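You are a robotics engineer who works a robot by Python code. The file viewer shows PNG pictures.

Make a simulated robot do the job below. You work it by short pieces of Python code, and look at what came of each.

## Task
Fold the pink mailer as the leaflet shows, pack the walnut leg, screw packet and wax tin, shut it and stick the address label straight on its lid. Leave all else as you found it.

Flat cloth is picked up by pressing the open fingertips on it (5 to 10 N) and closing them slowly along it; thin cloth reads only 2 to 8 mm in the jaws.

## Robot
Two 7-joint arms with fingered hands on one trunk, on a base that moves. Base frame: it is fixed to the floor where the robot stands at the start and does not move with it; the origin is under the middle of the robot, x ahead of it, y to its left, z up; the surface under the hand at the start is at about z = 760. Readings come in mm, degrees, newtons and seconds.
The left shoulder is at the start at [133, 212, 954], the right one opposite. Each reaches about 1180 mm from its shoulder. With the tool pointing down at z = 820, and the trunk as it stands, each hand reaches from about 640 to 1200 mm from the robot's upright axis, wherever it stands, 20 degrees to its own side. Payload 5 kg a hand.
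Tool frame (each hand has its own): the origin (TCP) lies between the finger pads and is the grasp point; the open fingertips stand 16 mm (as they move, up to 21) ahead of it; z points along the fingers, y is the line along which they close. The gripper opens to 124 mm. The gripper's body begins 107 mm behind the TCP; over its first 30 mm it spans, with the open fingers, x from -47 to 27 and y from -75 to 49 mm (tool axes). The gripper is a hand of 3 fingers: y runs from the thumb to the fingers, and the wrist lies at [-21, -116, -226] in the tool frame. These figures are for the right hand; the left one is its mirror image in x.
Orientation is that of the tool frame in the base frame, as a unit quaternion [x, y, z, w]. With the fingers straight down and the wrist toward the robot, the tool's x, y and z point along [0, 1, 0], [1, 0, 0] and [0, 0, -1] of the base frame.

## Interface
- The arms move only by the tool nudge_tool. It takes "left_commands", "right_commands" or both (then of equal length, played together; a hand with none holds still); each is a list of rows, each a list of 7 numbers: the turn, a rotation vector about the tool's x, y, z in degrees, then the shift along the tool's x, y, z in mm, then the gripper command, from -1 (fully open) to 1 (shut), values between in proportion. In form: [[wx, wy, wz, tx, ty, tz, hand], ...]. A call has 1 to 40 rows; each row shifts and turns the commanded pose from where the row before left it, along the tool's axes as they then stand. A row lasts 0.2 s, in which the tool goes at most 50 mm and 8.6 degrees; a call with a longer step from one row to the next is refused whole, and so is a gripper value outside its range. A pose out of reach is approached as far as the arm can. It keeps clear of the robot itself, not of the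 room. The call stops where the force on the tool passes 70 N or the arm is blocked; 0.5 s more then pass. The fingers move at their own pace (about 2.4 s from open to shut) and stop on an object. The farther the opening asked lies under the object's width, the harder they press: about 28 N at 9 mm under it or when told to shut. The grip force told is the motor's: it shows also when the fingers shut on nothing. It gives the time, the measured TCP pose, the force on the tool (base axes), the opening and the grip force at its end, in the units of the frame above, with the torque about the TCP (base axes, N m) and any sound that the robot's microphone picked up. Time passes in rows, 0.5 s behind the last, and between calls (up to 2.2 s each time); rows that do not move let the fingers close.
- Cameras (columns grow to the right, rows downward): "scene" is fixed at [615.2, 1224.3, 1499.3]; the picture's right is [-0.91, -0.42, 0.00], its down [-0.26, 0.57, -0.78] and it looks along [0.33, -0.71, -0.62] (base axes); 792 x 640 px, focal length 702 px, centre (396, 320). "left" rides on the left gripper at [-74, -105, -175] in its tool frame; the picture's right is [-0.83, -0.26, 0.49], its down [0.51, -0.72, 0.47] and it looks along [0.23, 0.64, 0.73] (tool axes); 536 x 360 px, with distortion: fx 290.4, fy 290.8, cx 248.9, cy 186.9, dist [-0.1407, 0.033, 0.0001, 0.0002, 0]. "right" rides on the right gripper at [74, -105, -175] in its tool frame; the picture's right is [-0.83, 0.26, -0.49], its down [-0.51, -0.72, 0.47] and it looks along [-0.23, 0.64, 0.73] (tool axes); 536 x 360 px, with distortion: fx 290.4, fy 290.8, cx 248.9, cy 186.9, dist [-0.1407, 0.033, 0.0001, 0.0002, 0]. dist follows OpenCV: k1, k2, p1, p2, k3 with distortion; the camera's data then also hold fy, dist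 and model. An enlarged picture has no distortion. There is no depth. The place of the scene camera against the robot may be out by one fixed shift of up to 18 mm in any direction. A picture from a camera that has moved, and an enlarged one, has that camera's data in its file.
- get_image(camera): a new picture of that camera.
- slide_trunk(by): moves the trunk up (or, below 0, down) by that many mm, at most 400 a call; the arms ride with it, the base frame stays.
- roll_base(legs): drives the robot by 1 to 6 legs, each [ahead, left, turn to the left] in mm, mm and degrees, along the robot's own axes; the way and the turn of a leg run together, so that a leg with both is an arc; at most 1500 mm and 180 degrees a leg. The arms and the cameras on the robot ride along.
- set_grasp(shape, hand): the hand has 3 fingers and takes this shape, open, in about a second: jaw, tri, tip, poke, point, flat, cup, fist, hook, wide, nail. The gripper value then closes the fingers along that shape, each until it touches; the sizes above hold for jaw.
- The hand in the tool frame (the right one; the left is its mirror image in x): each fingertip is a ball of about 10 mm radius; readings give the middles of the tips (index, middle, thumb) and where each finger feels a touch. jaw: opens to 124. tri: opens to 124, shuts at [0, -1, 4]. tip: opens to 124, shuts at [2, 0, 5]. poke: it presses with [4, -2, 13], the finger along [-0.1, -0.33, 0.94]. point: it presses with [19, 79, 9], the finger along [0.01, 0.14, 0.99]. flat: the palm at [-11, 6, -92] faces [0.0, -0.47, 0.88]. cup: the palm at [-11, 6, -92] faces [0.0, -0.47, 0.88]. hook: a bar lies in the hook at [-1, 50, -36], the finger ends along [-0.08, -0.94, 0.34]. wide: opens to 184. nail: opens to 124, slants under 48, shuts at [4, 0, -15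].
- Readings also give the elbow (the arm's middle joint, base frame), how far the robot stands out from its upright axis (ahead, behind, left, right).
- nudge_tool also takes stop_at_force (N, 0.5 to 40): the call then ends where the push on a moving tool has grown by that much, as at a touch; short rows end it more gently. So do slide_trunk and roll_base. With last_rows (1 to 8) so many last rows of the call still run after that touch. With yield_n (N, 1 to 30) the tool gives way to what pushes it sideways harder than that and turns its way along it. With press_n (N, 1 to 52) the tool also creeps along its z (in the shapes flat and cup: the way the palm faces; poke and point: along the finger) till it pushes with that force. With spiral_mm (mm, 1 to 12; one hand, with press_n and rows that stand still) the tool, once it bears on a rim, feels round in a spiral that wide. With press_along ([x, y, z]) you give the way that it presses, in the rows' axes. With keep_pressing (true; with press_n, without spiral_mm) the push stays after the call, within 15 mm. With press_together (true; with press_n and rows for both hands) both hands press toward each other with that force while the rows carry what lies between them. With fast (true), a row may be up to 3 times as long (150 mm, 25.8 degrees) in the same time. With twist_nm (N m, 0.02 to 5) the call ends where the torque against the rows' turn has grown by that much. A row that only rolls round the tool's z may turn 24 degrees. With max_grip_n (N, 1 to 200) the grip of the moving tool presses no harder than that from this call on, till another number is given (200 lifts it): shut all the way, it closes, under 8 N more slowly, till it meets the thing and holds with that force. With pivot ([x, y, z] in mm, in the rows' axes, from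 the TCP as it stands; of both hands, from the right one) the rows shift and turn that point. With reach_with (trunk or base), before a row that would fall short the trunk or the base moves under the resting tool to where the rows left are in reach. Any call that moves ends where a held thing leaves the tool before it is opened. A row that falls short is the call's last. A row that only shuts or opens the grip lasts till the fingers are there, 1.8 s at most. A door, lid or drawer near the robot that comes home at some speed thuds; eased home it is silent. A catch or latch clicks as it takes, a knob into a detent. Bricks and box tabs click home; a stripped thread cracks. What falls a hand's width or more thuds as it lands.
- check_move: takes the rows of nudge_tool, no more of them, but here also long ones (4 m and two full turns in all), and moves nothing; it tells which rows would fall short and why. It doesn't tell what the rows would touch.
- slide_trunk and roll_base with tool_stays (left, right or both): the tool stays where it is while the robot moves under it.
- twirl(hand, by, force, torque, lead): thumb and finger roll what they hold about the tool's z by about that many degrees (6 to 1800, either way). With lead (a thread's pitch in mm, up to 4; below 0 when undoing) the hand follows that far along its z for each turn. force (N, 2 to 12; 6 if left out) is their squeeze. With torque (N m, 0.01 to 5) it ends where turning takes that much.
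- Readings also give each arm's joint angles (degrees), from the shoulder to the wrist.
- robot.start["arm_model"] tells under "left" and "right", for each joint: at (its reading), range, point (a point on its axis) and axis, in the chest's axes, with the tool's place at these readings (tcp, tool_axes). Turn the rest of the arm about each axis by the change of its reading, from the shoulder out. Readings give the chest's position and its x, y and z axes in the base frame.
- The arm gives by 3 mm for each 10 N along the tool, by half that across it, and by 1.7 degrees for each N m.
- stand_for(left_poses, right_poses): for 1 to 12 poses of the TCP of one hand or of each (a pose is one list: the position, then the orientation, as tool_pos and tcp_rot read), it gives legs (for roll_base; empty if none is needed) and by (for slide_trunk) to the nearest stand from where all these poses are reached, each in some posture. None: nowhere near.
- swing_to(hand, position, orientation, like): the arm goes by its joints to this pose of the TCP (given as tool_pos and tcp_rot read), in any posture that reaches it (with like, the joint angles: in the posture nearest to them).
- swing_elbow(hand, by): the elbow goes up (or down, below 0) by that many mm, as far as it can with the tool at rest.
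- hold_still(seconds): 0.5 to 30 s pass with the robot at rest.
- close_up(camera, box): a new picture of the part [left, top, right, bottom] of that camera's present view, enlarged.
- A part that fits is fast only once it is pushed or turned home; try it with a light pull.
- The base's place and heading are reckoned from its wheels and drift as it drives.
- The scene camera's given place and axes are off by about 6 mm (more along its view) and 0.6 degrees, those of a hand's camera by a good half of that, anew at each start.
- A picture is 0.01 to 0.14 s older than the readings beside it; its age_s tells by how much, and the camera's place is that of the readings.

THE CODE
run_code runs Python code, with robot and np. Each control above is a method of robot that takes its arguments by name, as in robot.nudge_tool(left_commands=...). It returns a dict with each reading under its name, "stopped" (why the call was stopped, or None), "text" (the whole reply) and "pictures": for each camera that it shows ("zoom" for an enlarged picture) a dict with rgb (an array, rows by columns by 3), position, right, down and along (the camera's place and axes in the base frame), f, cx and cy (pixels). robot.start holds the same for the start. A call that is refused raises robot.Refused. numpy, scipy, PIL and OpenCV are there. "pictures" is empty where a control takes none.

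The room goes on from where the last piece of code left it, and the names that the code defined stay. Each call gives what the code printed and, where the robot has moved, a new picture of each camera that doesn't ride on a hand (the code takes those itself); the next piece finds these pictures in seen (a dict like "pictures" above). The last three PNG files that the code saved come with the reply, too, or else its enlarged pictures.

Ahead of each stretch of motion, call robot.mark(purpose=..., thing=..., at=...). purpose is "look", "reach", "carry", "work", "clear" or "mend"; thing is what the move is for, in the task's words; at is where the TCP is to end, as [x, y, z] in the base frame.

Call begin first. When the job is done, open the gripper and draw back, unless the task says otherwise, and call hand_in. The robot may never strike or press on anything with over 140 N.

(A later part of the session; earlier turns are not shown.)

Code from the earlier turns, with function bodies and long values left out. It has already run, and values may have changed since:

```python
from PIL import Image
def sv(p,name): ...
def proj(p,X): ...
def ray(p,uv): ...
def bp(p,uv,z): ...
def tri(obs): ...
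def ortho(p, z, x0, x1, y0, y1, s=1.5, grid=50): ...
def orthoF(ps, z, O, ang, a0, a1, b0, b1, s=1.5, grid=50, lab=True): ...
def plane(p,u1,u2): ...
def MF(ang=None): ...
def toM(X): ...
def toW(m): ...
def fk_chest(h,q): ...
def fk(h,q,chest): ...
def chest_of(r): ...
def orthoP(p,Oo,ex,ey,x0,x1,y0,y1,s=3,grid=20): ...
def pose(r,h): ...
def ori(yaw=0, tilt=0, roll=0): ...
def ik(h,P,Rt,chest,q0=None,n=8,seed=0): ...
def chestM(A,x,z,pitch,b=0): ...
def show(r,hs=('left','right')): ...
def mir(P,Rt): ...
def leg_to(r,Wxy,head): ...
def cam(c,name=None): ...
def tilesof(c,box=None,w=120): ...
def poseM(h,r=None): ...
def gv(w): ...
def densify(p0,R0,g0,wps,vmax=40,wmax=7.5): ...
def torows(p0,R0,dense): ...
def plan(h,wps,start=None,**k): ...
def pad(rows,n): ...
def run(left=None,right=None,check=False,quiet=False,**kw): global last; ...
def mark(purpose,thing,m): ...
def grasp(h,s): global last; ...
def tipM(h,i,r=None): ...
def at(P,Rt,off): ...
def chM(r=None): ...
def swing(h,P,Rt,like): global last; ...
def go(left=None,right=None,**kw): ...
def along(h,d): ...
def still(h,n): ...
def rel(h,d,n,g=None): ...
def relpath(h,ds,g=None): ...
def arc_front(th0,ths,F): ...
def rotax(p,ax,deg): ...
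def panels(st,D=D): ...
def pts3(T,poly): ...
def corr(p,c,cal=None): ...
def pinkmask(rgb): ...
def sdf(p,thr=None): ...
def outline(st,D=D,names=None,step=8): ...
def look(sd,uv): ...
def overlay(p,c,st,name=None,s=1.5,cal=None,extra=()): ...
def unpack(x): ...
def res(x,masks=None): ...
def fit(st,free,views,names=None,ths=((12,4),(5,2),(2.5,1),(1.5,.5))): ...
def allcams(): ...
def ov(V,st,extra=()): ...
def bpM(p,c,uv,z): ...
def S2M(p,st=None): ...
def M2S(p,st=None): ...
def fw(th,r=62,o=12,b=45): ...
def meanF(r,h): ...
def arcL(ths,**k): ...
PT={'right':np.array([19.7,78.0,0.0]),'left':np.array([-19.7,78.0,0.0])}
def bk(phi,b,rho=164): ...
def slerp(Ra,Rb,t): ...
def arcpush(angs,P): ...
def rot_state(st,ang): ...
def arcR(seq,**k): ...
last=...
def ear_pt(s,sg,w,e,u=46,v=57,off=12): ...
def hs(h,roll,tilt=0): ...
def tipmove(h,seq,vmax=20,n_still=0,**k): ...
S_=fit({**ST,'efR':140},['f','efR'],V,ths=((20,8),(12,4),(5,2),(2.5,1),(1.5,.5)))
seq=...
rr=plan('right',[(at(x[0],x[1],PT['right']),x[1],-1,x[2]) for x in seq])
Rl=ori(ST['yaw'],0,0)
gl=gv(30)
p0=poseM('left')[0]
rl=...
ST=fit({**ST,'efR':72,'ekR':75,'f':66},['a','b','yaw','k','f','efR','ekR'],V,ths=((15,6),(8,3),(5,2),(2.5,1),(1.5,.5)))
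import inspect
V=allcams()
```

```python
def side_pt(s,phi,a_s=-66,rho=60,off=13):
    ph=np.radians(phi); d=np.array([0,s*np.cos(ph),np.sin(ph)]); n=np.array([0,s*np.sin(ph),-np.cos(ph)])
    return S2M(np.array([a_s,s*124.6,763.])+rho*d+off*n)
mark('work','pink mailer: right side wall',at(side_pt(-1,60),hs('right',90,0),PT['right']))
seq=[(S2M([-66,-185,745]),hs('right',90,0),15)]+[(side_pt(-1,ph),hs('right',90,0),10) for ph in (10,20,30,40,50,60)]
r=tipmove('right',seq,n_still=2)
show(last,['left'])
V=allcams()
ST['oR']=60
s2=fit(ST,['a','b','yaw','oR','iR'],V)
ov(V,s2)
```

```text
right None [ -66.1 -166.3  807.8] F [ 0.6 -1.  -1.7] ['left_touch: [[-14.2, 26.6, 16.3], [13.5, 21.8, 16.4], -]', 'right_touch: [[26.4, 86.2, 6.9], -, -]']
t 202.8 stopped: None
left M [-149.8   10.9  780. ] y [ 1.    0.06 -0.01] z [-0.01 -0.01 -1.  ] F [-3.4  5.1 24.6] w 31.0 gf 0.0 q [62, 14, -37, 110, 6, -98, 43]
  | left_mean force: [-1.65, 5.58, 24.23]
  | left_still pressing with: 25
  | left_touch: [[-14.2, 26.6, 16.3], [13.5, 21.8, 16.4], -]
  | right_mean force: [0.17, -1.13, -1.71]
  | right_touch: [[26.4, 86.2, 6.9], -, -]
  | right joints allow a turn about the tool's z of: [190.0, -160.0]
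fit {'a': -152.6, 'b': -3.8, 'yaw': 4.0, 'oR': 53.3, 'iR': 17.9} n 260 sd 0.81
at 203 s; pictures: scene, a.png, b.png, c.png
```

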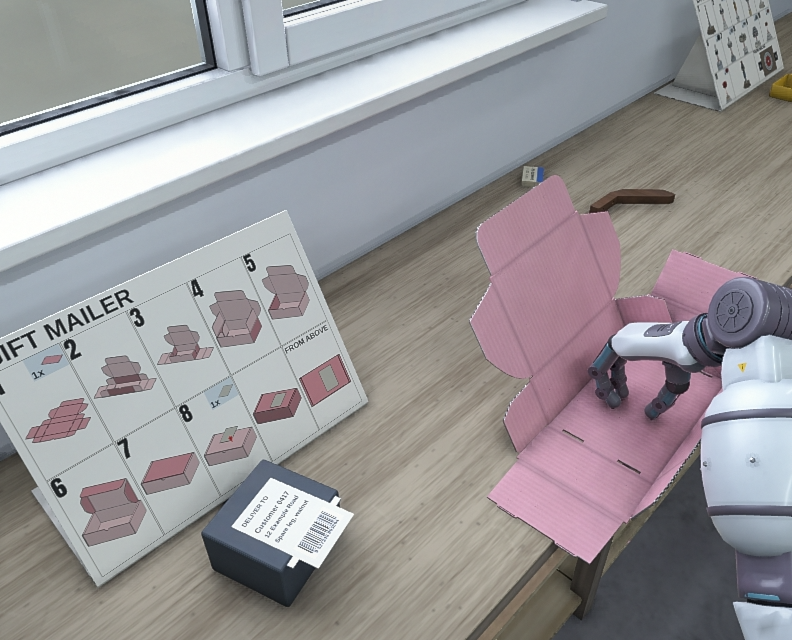

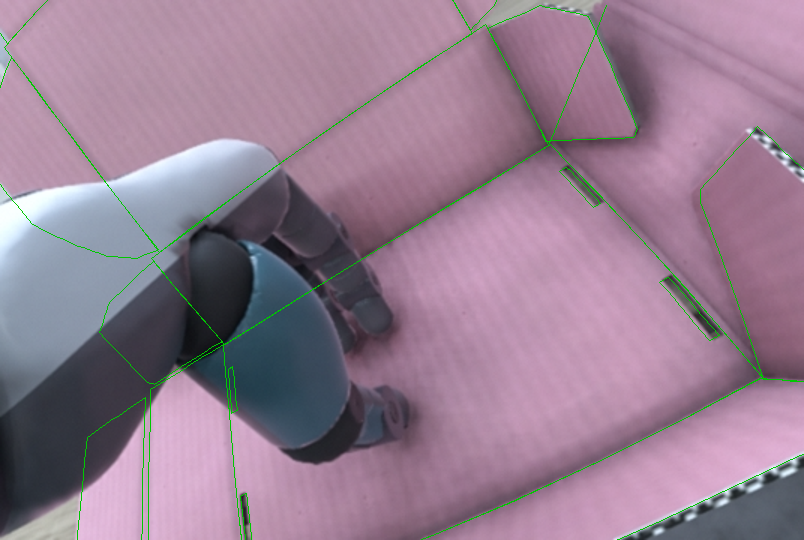

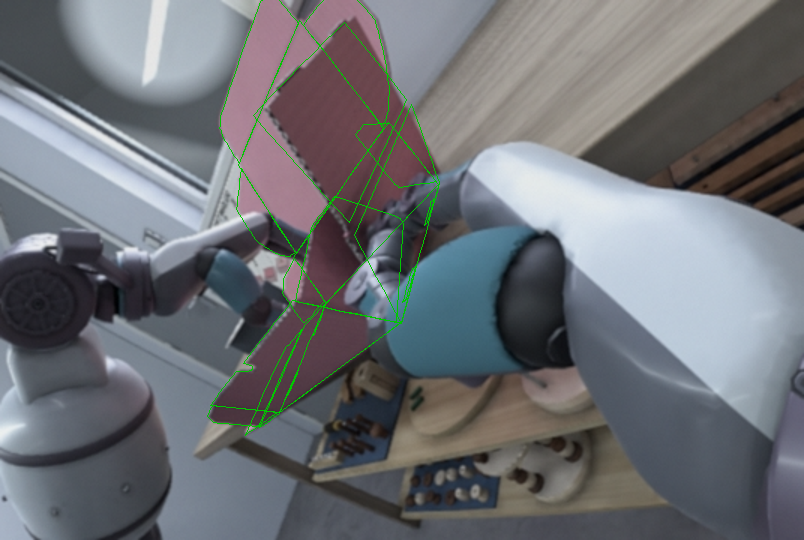

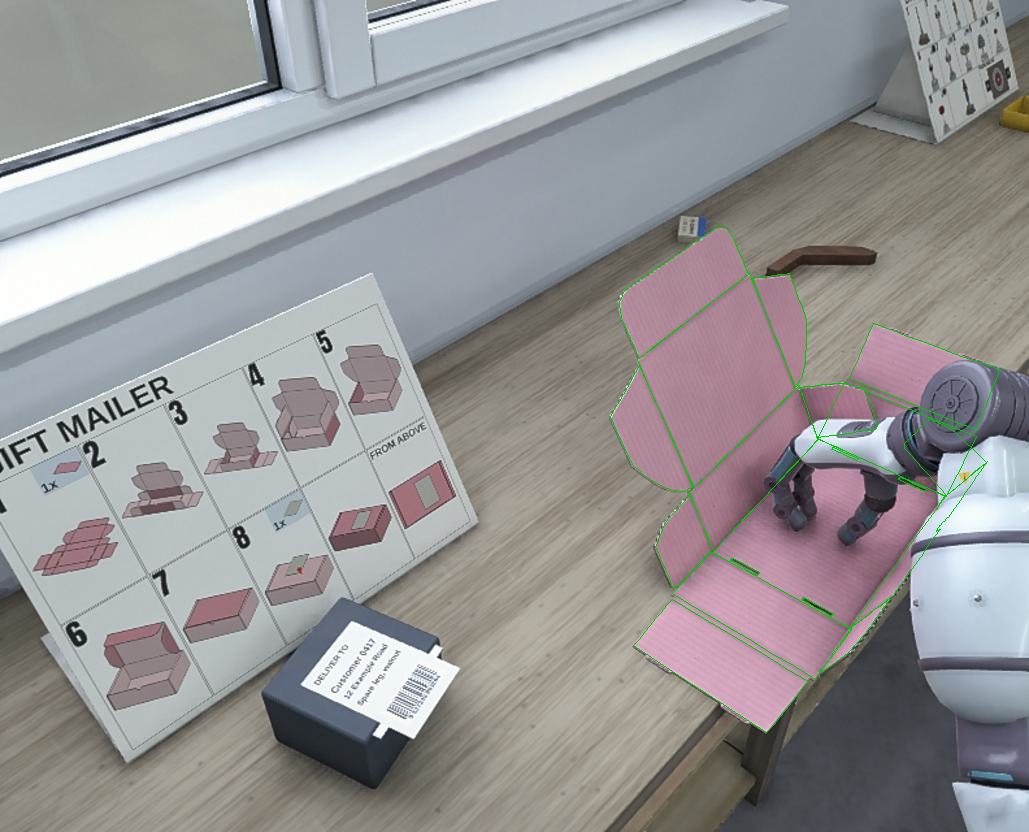

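```python
import types
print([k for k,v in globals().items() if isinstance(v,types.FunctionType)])
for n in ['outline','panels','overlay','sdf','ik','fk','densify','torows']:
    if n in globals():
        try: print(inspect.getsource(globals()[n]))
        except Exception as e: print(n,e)
z=robot.close_up(camera='left',box=[300,0,536,260])['pictures']['zoom']
Image.fromarray(z['rgb']).save('a.png')
z=robot.close_up(camera='scene',box=[360,300,620,570])['pictures']['zoom']
Image.fromarray(z['rgb']).save('b.png')
z=robot.close_up(camera='scene',box=[80,240,340,420])['pictures']['zoom']
Image.fromarray(z['rgb']).save('c.png')
```

```text
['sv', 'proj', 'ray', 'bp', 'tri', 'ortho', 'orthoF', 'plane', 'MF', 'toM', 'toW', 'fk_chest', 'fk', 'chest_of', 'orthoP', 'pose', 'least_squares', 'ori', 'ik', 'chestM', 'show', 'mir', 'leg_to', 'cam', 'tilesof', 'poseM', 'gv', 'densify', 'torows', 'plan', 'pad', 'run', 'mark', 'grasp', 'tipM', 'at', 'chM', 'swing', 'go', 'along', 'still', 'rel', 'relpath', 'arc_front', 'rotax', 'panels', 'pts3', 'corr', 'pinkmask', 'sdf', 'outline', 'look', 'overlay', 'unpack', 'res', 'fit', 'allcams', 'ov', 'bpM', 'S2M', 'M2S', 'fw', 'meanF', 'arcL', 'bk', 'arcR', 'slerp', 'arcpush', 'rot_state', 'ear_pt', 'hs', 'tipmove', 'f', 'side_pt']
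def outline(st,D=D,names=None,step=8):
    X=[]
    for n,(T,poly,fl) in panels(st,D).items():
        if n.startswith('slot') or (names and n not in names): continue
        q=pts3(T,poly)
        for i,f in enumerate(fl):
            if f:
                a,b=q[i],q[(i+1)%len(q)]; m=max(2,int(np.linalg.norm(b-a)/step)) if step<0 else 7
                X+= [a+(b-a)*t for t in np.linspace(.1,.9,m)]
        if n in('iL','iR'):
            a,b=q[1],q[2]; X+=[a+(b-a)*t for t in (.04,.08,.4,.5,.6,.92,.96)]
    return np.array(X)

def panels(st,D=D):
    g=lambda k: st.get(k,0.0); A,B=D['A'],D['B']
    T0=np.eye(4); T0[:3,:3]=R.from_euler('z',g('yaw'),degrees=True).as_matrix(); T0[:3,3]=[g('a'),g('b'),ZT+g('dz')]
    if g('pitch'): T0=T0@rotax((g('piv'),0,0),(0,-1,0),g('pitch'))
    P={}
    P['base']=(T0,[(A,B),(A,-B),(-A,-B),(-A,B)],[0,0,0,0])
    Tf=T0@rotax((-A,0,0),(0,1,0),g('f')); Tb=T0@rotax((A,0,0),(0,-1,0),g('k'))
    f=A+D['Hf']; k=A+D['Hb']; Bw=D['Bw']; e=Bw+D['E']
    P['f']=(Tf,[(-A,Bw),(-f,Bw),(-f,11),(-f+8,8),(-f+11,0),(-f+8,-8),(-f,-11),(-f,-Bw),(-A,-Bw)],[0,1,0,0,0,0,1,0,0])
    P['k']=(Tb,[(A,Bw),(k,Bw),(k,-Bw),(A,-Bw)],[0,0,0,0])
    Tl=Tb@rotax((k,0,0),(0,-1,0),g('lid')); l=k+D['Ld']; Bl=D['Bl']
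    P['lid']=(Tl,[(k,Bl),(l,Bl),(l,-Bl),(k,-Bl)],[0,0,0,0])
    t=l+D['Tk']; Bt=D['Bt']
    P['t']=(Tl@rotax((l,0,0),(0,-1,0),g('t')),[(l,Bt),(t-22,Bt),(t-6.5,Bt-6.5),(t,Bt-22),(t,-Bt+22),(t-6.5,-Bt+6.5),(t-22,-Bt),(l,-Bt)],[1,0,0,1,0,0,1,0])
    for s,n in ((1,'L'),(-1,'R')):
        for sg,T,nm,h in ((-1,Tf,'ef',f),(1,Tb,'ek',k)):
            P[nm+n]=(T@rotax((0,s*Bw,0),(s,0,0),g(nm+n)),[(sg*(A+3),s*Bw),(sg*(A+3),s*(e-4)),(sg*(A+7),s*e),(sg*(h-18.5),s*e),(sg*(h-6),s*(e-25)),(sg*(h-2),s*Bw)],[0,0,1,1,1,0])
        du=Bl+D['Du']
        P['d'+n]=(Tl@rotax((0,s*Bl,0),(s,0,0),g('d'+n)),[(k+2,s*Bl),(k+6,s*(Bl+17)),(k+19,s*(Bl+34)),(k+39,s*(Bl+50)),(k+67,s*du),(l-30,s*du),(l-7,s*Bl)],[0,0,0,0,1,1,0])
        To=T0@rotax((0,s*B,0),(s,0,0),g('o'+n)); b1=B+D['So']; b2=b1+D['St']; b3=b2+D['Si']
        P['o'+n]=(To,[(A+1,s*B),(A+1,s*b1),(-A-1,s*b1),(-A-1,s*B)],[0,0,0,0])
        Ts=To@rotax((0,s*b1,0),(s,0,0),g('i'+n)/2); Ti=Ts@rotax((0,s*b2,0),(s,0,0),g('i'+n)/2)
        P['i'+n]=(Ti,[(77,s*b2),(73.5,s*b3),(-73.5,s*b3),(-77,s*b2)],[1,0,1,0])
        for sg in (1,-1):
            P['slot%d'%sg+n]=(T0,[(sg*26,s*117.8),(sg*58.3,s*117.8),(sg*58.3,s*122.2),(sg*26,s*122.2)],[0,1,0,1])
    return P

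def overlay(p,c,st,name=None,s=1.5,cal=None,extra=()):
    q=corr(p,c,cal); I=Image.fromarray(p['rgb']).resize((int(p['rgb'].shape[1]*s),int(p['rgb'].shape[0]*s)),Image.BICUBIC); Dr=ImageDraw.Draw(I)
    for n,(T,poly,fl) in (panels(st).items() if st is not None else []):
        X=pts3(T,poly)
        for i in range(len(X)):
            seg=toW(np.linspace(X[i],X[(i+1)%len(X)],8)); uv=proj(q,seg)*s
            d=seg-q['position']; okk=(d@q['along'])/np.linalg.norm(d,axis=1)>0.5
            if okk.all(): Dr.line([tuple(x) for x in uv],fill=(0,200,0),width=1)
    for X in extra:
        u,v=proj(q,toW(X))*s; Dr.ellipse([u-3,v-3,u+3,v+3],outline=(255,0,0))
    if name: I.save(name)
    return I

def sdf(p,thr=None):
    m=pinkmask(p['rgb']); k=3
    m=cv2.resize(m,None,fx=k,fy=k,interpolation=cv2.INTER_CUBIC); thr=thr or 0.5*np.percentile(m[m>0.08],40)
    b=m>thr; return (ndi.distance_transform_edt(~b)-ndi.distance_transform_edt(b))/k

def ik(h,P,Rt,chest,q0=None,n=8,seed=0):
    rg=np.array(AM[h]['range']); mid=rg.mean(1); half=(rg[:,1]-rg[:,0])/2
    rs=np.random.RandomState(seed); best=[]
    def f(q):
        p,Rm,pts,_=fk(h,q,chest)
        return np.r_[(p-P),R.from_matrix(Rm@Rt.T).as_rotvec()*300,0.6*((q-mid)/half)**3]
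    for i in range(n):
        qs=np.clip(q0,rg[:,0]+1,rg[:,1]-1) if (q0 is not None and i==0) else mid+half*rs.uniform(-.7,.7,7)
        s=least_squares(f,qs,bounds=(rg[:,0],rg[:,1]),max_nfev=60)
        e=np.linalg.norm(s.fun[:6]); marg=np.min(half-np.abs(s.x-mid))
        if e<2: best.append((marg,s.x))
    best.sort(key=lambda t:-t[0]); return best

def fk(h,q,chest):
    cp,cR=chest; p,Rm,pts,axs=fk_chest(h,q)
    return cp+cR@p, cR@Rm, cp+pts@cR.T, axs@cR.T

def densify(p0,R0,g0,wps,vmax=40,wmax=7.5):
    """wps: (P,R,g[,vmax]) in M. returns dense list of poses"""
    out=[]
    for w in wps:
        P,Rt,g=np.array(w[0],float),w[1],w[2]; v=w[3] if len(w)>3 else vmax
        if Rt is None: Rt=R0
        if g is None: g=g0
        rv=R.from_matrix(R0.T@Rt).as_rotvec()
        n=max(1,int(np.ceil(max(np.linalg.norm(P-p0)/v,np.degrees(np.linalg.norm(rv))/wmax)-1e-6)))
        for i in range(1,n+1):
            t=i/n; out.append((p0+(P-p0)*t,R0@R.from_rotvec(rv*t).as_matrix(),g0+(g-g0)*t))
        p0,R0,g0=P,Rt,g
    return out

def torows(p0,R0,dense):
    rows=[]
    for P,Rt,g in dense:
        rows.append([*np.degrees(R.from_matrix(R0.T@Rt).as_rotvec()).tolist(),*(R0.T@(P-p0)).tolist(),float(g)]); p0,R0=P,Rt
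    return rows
at 203 s; pictures: a.png, b.png, c.png
```

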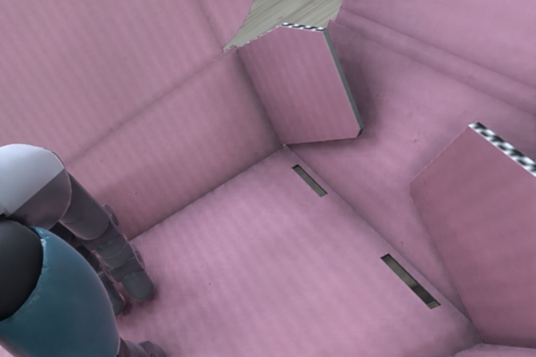

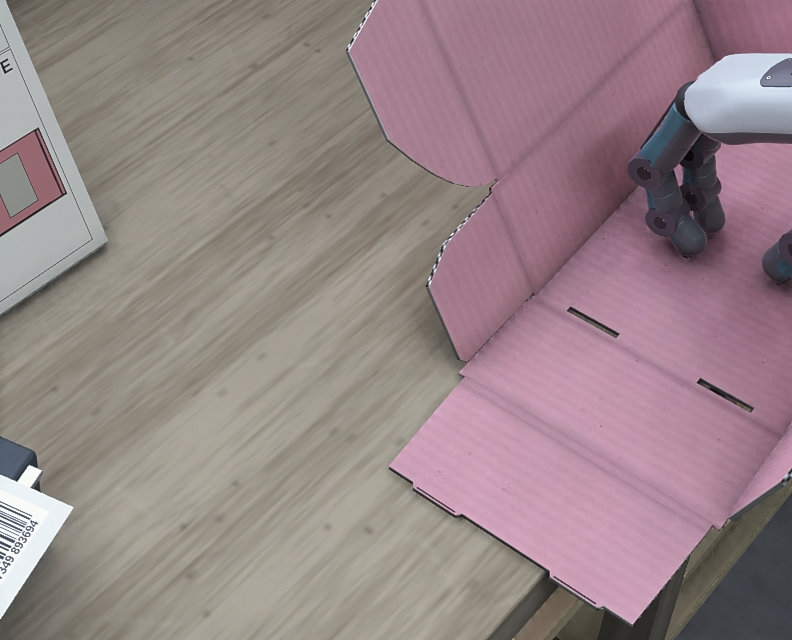

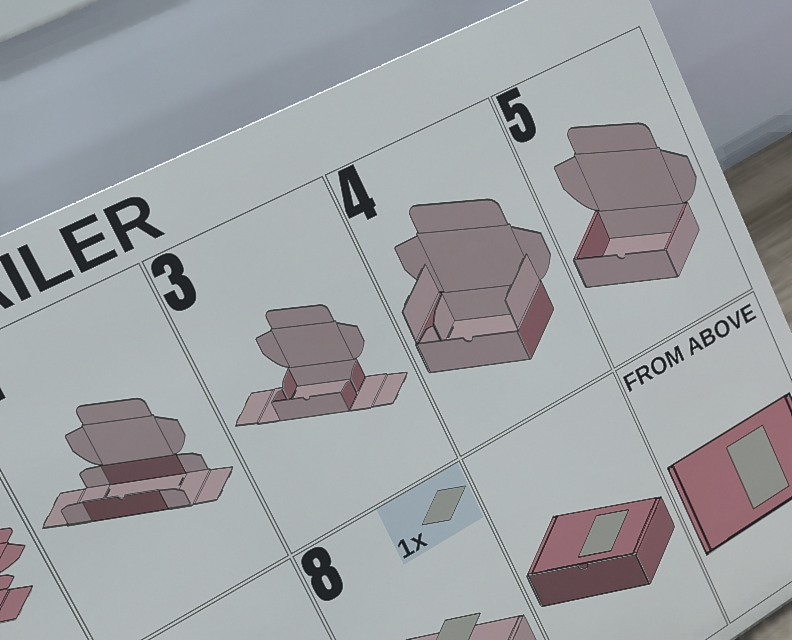

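```python
ST.update(a=-152.6,b=-3.8,yaw=4.0)
mark('work','pink mailer: right side wall',at(side_pt(-1,102),hs('right',90,-8),PT['right']))
seq=[(side_pt(-1,ph),hs('right',90,t),12) for ph,t in ((72,-2),(84,-5),(94,-7),(102,-8))]
r=tipmove('right',seq,n_still=2,stop_at_force=9)
show(last,['left'])
V=allcams()
s2=fit({**ST,'oR':102,'iR':0,'efR':115,'ekR':110},['a','b','yaw','oR','f','k','efR','ekR'],V)
ov(V,s2)
```

```text
right None [ -66.9 -127.6  823.6] F [-0.2 -5.1 -1.1] ['left_touch: [[-12.8, 25.9, 15.5], [14.5, 22.3, 16.1], -]', 'right_touch: [[13.9, 85.1, 7.9], -, -]']
t 204.8 stopped: None
left M [-149.8   10.6  780. ] y [ 1.    0.06 -0.01] z [-0.01 -0.01 -1.  ] F [-2.9  4.6 24.5] w 31.3 gf 0.0 q [62, 14, -37, 110, 6, -98, 43]
  | left_mean force: [-1.66, 6.03, 24.35]
  | left_still pressing with: 25
  | left_touch: [[-12.8, 25.9, 15.5], [14.5, 22.3, 16.1], -]
  | right_mean force: [-2.0, -4.68, -1.14]
  | right_touch: [[13.9, 85.1, 7.9], -, -]
  | right joints allow a turn about the tool's z of: [190.0, -160.0]
fit {'a': -153.9, 'b': -2.8, 'yaw': 3.7, 'oR': 101.4, 'f': 66.7, 'k': 59.3, 'efR': 113.0, 'ekR': 108.2} n 215 sd 0.7
at 205 s; pictures: scene, a.png, b.png, c.png
```

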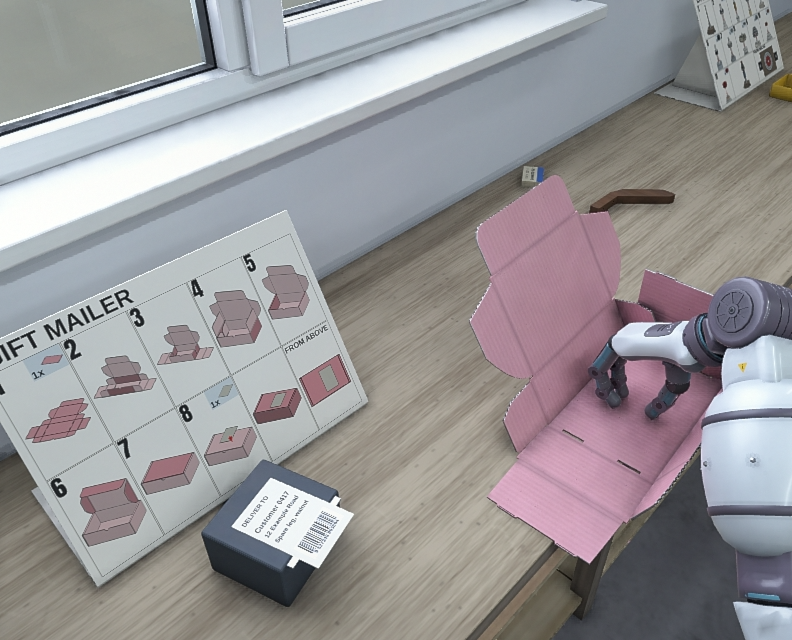

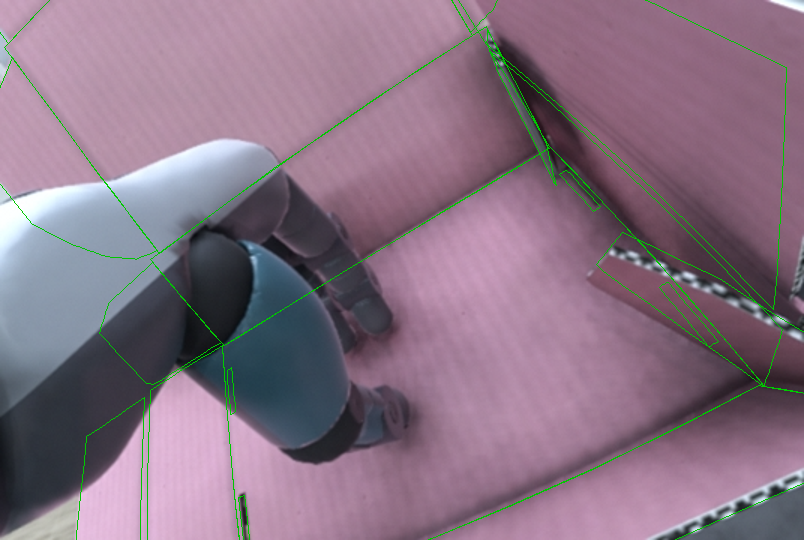

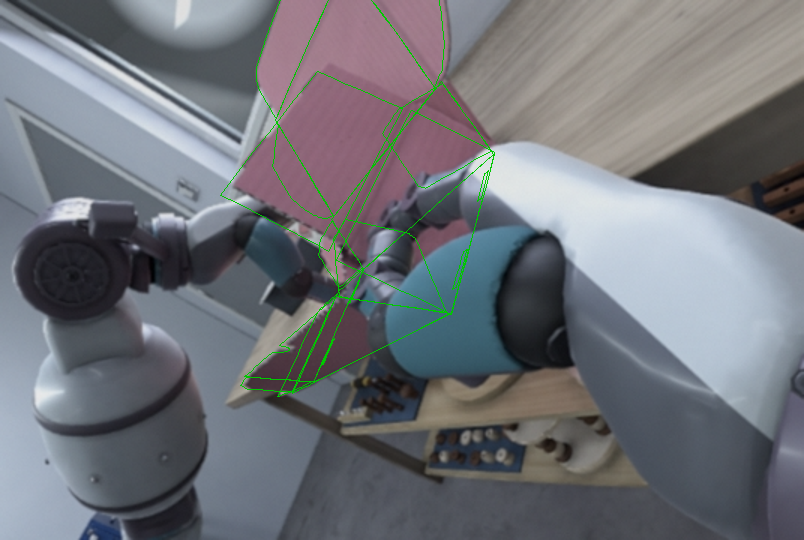

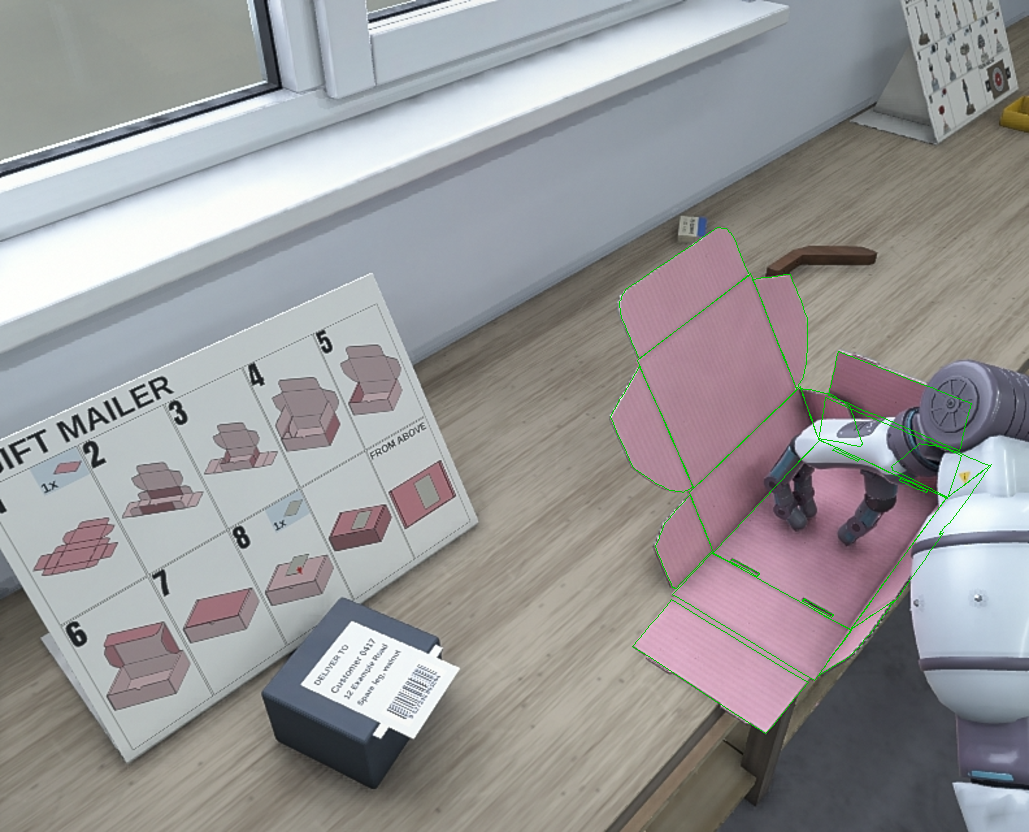

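```python
ST.update(a=-153.2,b=-3.4,yaw=3.9)
mark('clear','pink mailer: right side wall',at(S2M((-118,-186,806)),hs('right',86,0),PT['right']))
seq=[(side_pt(-1,ph),hs('right',90,t),18) for ph,t in ((86,-5),(70,-2),(54,0),(40,0))]+[(S2M((-118,-186,806)),hs('right',86,0),28)]
tipmove('right',seq)
y=ST['yaw']; p0=poseM('left')[0]
rl=plan('left',[(p0+[0,0,10],None,None,10),(S2M((2,70,825)),ori(y,0,-5),None,35),(S2M((10,170,840)),ori(y,0,-35),None,40),(S2M((25,245,812)),hs('left',64),None,35)])
rr=still('right',2)+plan('right',[(S2M((-185,-165,885)),ori(y,0,55),-1,35),(S2M((-85,-90,905)),ori(y,0,22),-1,40),(S2M((6,-5,868)),ori(y,0,0),-1,35)])
print(len(rl),len(rr))
mark('reach','pink mailer',S2M((6,-5,868)))
go(rl,rr)
V=allcams()
s2=fit({**ST,'oR':50,'iR':0,'efR':76,'ekR':78,'f':67},['a','b','yaw','oR','f','k','efR','ekR'],V,ths=((20,8),(12,4),(5,2),(2.5,1),(1.5,.5)))
ov(V,s2)
```

```text
right None [-117.8 -184.   804.7] F [ 0.8 -0.4  0.1] ['left_touch: [[-13.6, 25.8, 16.5], [14.8, 22.0, 15.2], [-3.9, -29.7, 16.5]]']
11 16
t 211.0 stopped: None
left M [-147.1  243.4  798.4] y [ 1.    0.07 -0.03] z [ 0.05 -0.89 -0.45] F [ 0.  -0.3  1.1] w 29.3 gf 0.1 q [40, 19, 12, 102, 71, -70, 22]
right M [-149.5   -6.9  866.6] y [1.   0.07 0.  ] z [ 0. -0. -1.] F [ 1.  -0.2 -0.4] w 0.0 gf 0.0 q [83, 28, -55, 114, 30, -96, 56]
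  | left joints allow a turn about the tool's z of: [180.0, -160.0]
  | right joints allow a turn about the tool's z of: [30.0, -230.0]
fit {'a': -153.5, 'b': -5.6, 'yaw': 4.0, 'oR': 42.5, 'f': 68.1, 'k': 59.0, 'efR': 47.4, 'ekR': 79.5} n 206 sd 0.78
at 211 s; pictures: scene, a.png, b.png, c.png
```

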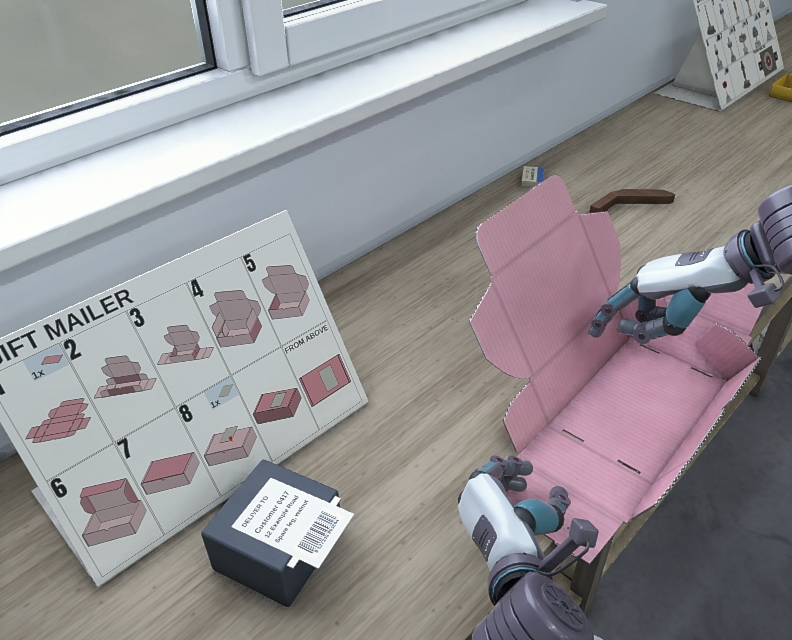

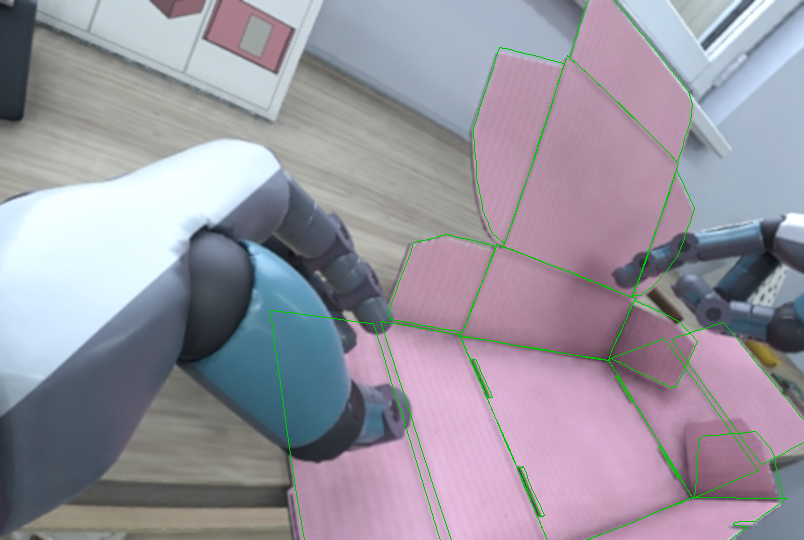

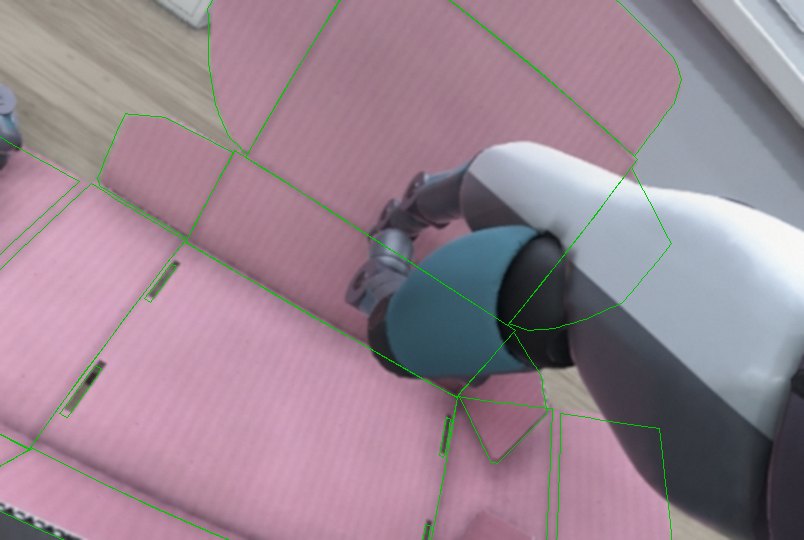

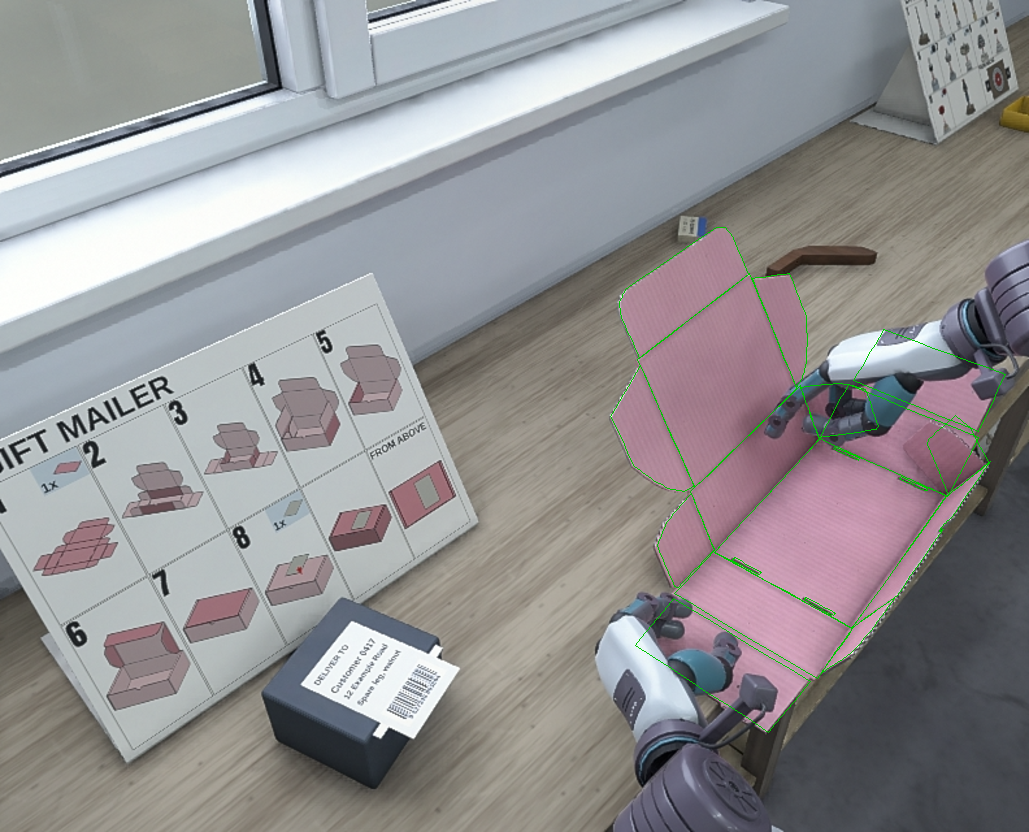

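```python
ST.update(a=-153.5,b=-5.0,yaw=4.0,oR=42.5,iR=0,f=68,k=59,efR=80,ekR=79.5)
y=ST['yaw']
mark('reach','pink mailer',S2M((10,0,780)))
grasp('right','jaw'); grasp('left','point')
rr=plan('right',[(S2M((10,0,820)),ori(y,0,0),gv(40),9),(S2M((10,0,784)),ori(y,0,0),gv(30),12)])
Rl=hs('left',64)
rl=plan('left',[(at(S2M((140,215,801)),Rl,PT['left']),Rl,-1,14),(at(ear_pt(1,1,56,0,u=48)+[8,0,2],Rl,PT['left']),Rl,-1,12)])
go(rl,rr)
r=run(right=still('right',7),press_n=25,press_along=along('right',(0,0,-1)),keep_pressing=True); print([M2S(tipM('right',i)).round(1) for i in range(3)], M2S(tipM('left',0)).round(1))
V=allcams()
ST=fit(ST,['a','b','yaw','f','k'],V)
ov(V,ST)
```

```text
right jaw [[8.7, 71.3, 4.5], [-14.6, 65.6, 4.9], [1.9, -64.8, 4.2]] 115.2
left point [[-18.7, 83.2, -1.7], [13.7, -9.5, -63.0], [-25.9, 40.5, -32.8]] 0.0
t 216.7 stopped: None
left M [-118.7  186.4  779.2] y [ 1.    0.07 -0.  ] z [ 0.07 -0.9  -0.44] F [-0.1 -0.1 -0.6] w 0.0 gf 0.1 q [42, 15, 8, 100, 67, -65, 21]
right M [-142.1   -3.9  786.5] y [1.   0.06 0.  ] z [ 0. -0. -1.] F [ 0.2  0.5 -0.5] w 30.3 gf 0.0 q [78, 28, -58, 110, 24, -89, 56]
  | left joints allow a turn about the tool's z of: [180.0, -160.0]
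  | right joints allow a turn about the tool's z of: [40.0, -230.0]
t 218.3 stopped: None
right M [-143.9   -3.7  778.9] y [ 1.    0.06 -0.  ] z [-0.    0.01 -1.  ] F [-1.5 -3.9 26.5] w 28.6 gf 0.2 q [77, 28, -57, 110, 24, -88, 56]
  | left_mean force: [-0.06, 0.14, 0.02]
  | right_mean force: [-1.07, -1.11, 15.97]
  | right_still pressing with: 25
  | right_touch: [[14.2, 24.7, 16.6], -, [3.8, -30.1, 16.4]]
  | right joints allow a turn about the tool's z of: [40.0, -230.0]
[array([ 33.3,   9.1, 774.4]), array([ 34.5, -15.4, 775.1]), array([-1.650e+01,  5.000e-01,  7.747e+02])] [124.6 180.8 798.1]
fit {'a': -153.7, 'b': -4.0, 'yaw': 4.0, 'f': 68.0, 'k': 59.2} n 199 sd 0.68
at 218 s; pictures: scene, a.png, b.png, c.png
```

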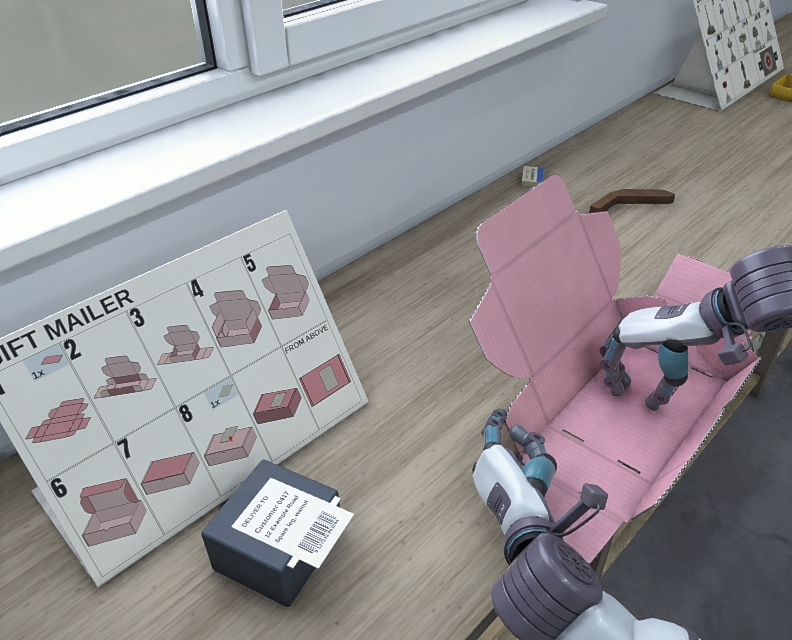

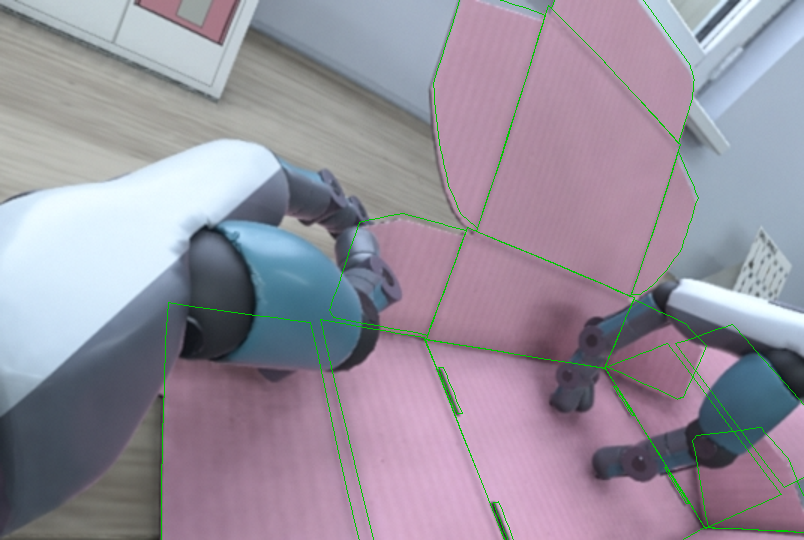

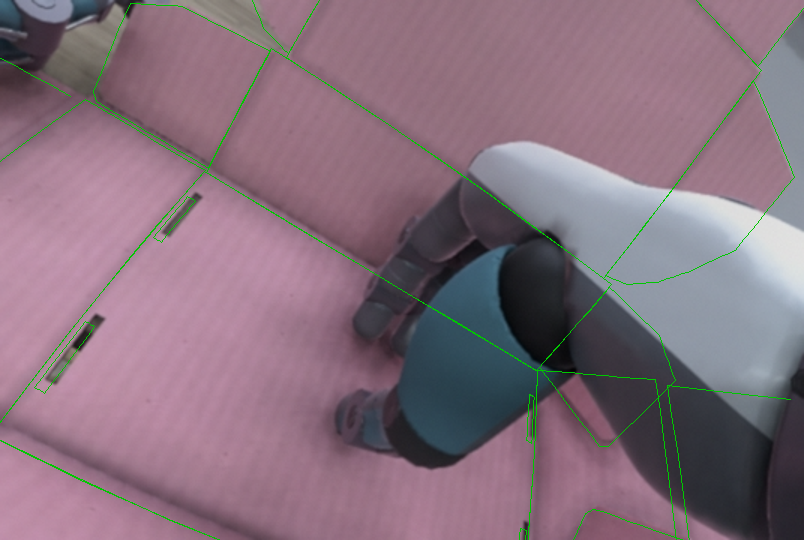

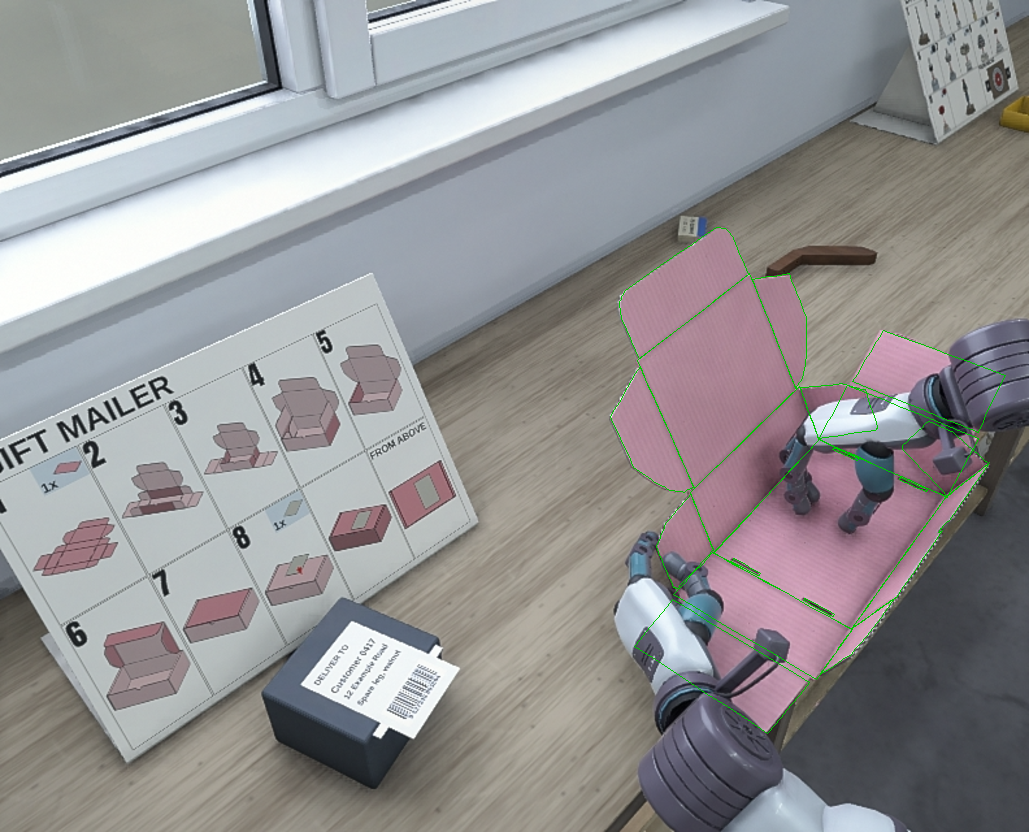

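```python
mark('work','pink mailer: left rear ear',at(ear_pt(1,1,74,115,u=48),hs('left',76),PT['left']))
seq=[]
for e,w,ro in [(0,60,64),(8,66,65),(20,70,67),(35,70,69),(50,70,71),(65,70,73),(80,71,75),(92,72,75),(103,74,76),(115,74,76)]: seq.append((ear_pt(1,1,w,e,u=46 if e<90 else 48),hs('left',ro)))
tipmove('left',seq)
V=allcams(); S_=fit({**ST,'k':70,'ekL':110},['a','b','yaw','k','lid','ekL'],V,ths=((30,10),(12,4),(5,2),(2.5,1),(1.5,.5))); ov(V,S_)
```

```text
left None [ 40.5 111.3 824. ] F [0.2 1.  0.2] ['left_touch: [[-25.1, 84.9, 7.8], -, -]', 'right_touch: [[13.8, 20.4, 14.9], -, [4.1, -29.2, 16.3]]']
fit {'a': -154.1, 'b': -3.8, 'yaw': 4.0, 'k': 70.3, 'lid': 0.8, 'ekL': 112.0} n 206 sd 0.76
at 222 s; pictures: scene, a.png, b.png, c.png
```

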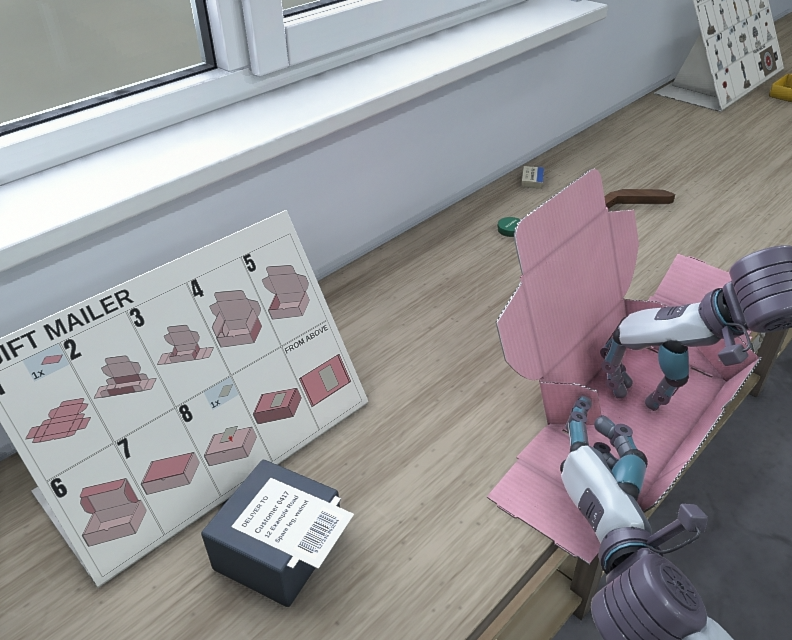

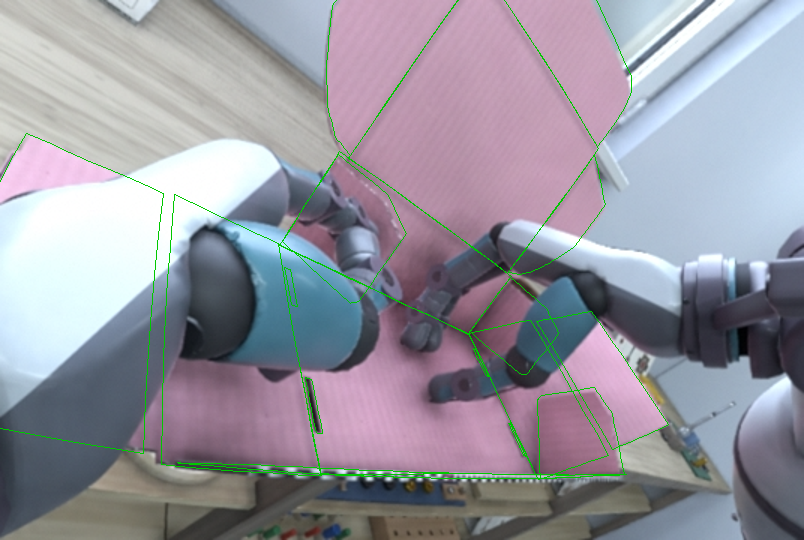

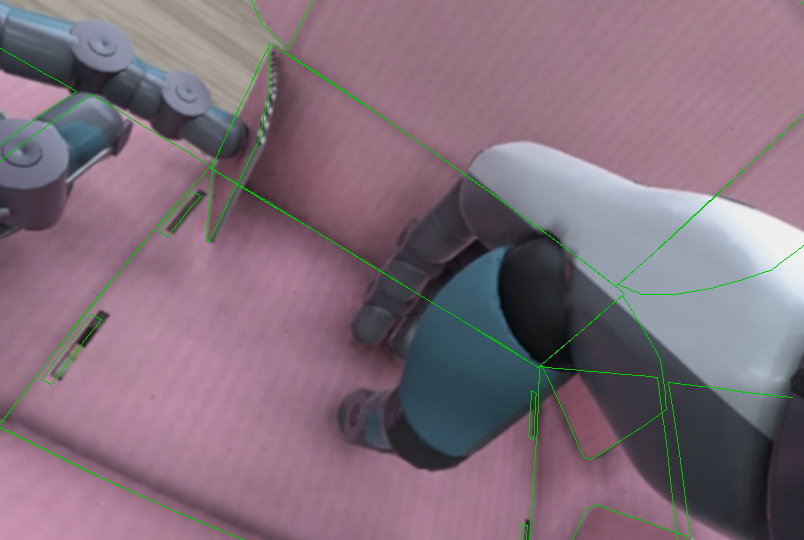

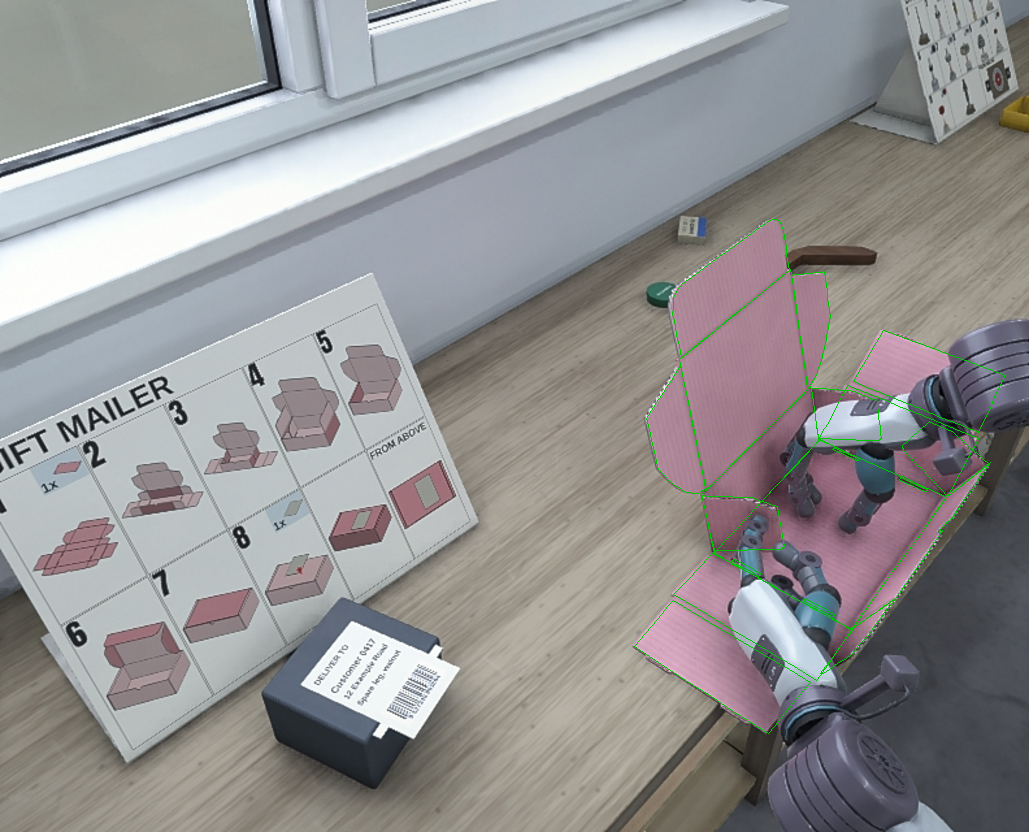

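```python
ST.update(a=-153.9,b=-3.9)
mark('work','pink mailer: left rear ear',at(ear_pt(1,1,72,158,u=48,v=58),hs('left',76),PT['left']))
seq=[(ear_pt(1,1,74,e,u=48),hs('left',76)) for e in (127,138)]+[(ear_pt(1,1,72,e,u=48,v=58),hs('left',76),8) for e in (148,158)]
tipmove('left',seq,n_still=3)
seq=[(ear_pt(1,1,66,e,u=46),hs('left',74),26) for e in (135,110,85,62)]
seq+=[(S2M((40,195,815)),hs('left',70),30),(S2M((-40,220,810)),hs('left',68),40),(S2M((-122,216,803)),hs('left',66),40),(ear_pt(1,-1,67,0,u=47)+[-7,0,0],hs('left',66),18)]
mark('reach','pink mailer: left front ear',at(seq[-1][0],seq[-1][1],PT['left']))
tipmove('left',seq)
V=allcams(); S_=fit({**ST,'k':58,'ekL':75},['a','b','yaw','k','ekL','f'],V,ths=((20,8),(12,4),(5,2),(2.5,1),(1.5,.5))); ov(V,S_)
```

```text
left None [ 62.7  73.8 814.7] F [-0.  -0.1  0.9] ['left_touch: [[-14.5, 86.9, 7.4], -, -]', 'right_touch: [[13.2, 20.5, 16.1], [-10.4, 19.1, 15.8], [4.4, -29.0, 15.6]]']
left None [-116.6  180.3  801.7] F [-0.8  1.1 -0.2] ['right_touch: [[12.5, 20.8, 16.3], [-12.1, 19.5, 15.8], [4.1, -29.2, 15.5]]']
fit {'a': -151.8, 'b': -2.6, 'yaw': 4.3, 'k': 64.0, 'ekL': 80.2, 'f': 66.5} n 232 sd 0.78
at 227 s; pictures: scene, a.png, b.png, c.png
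```

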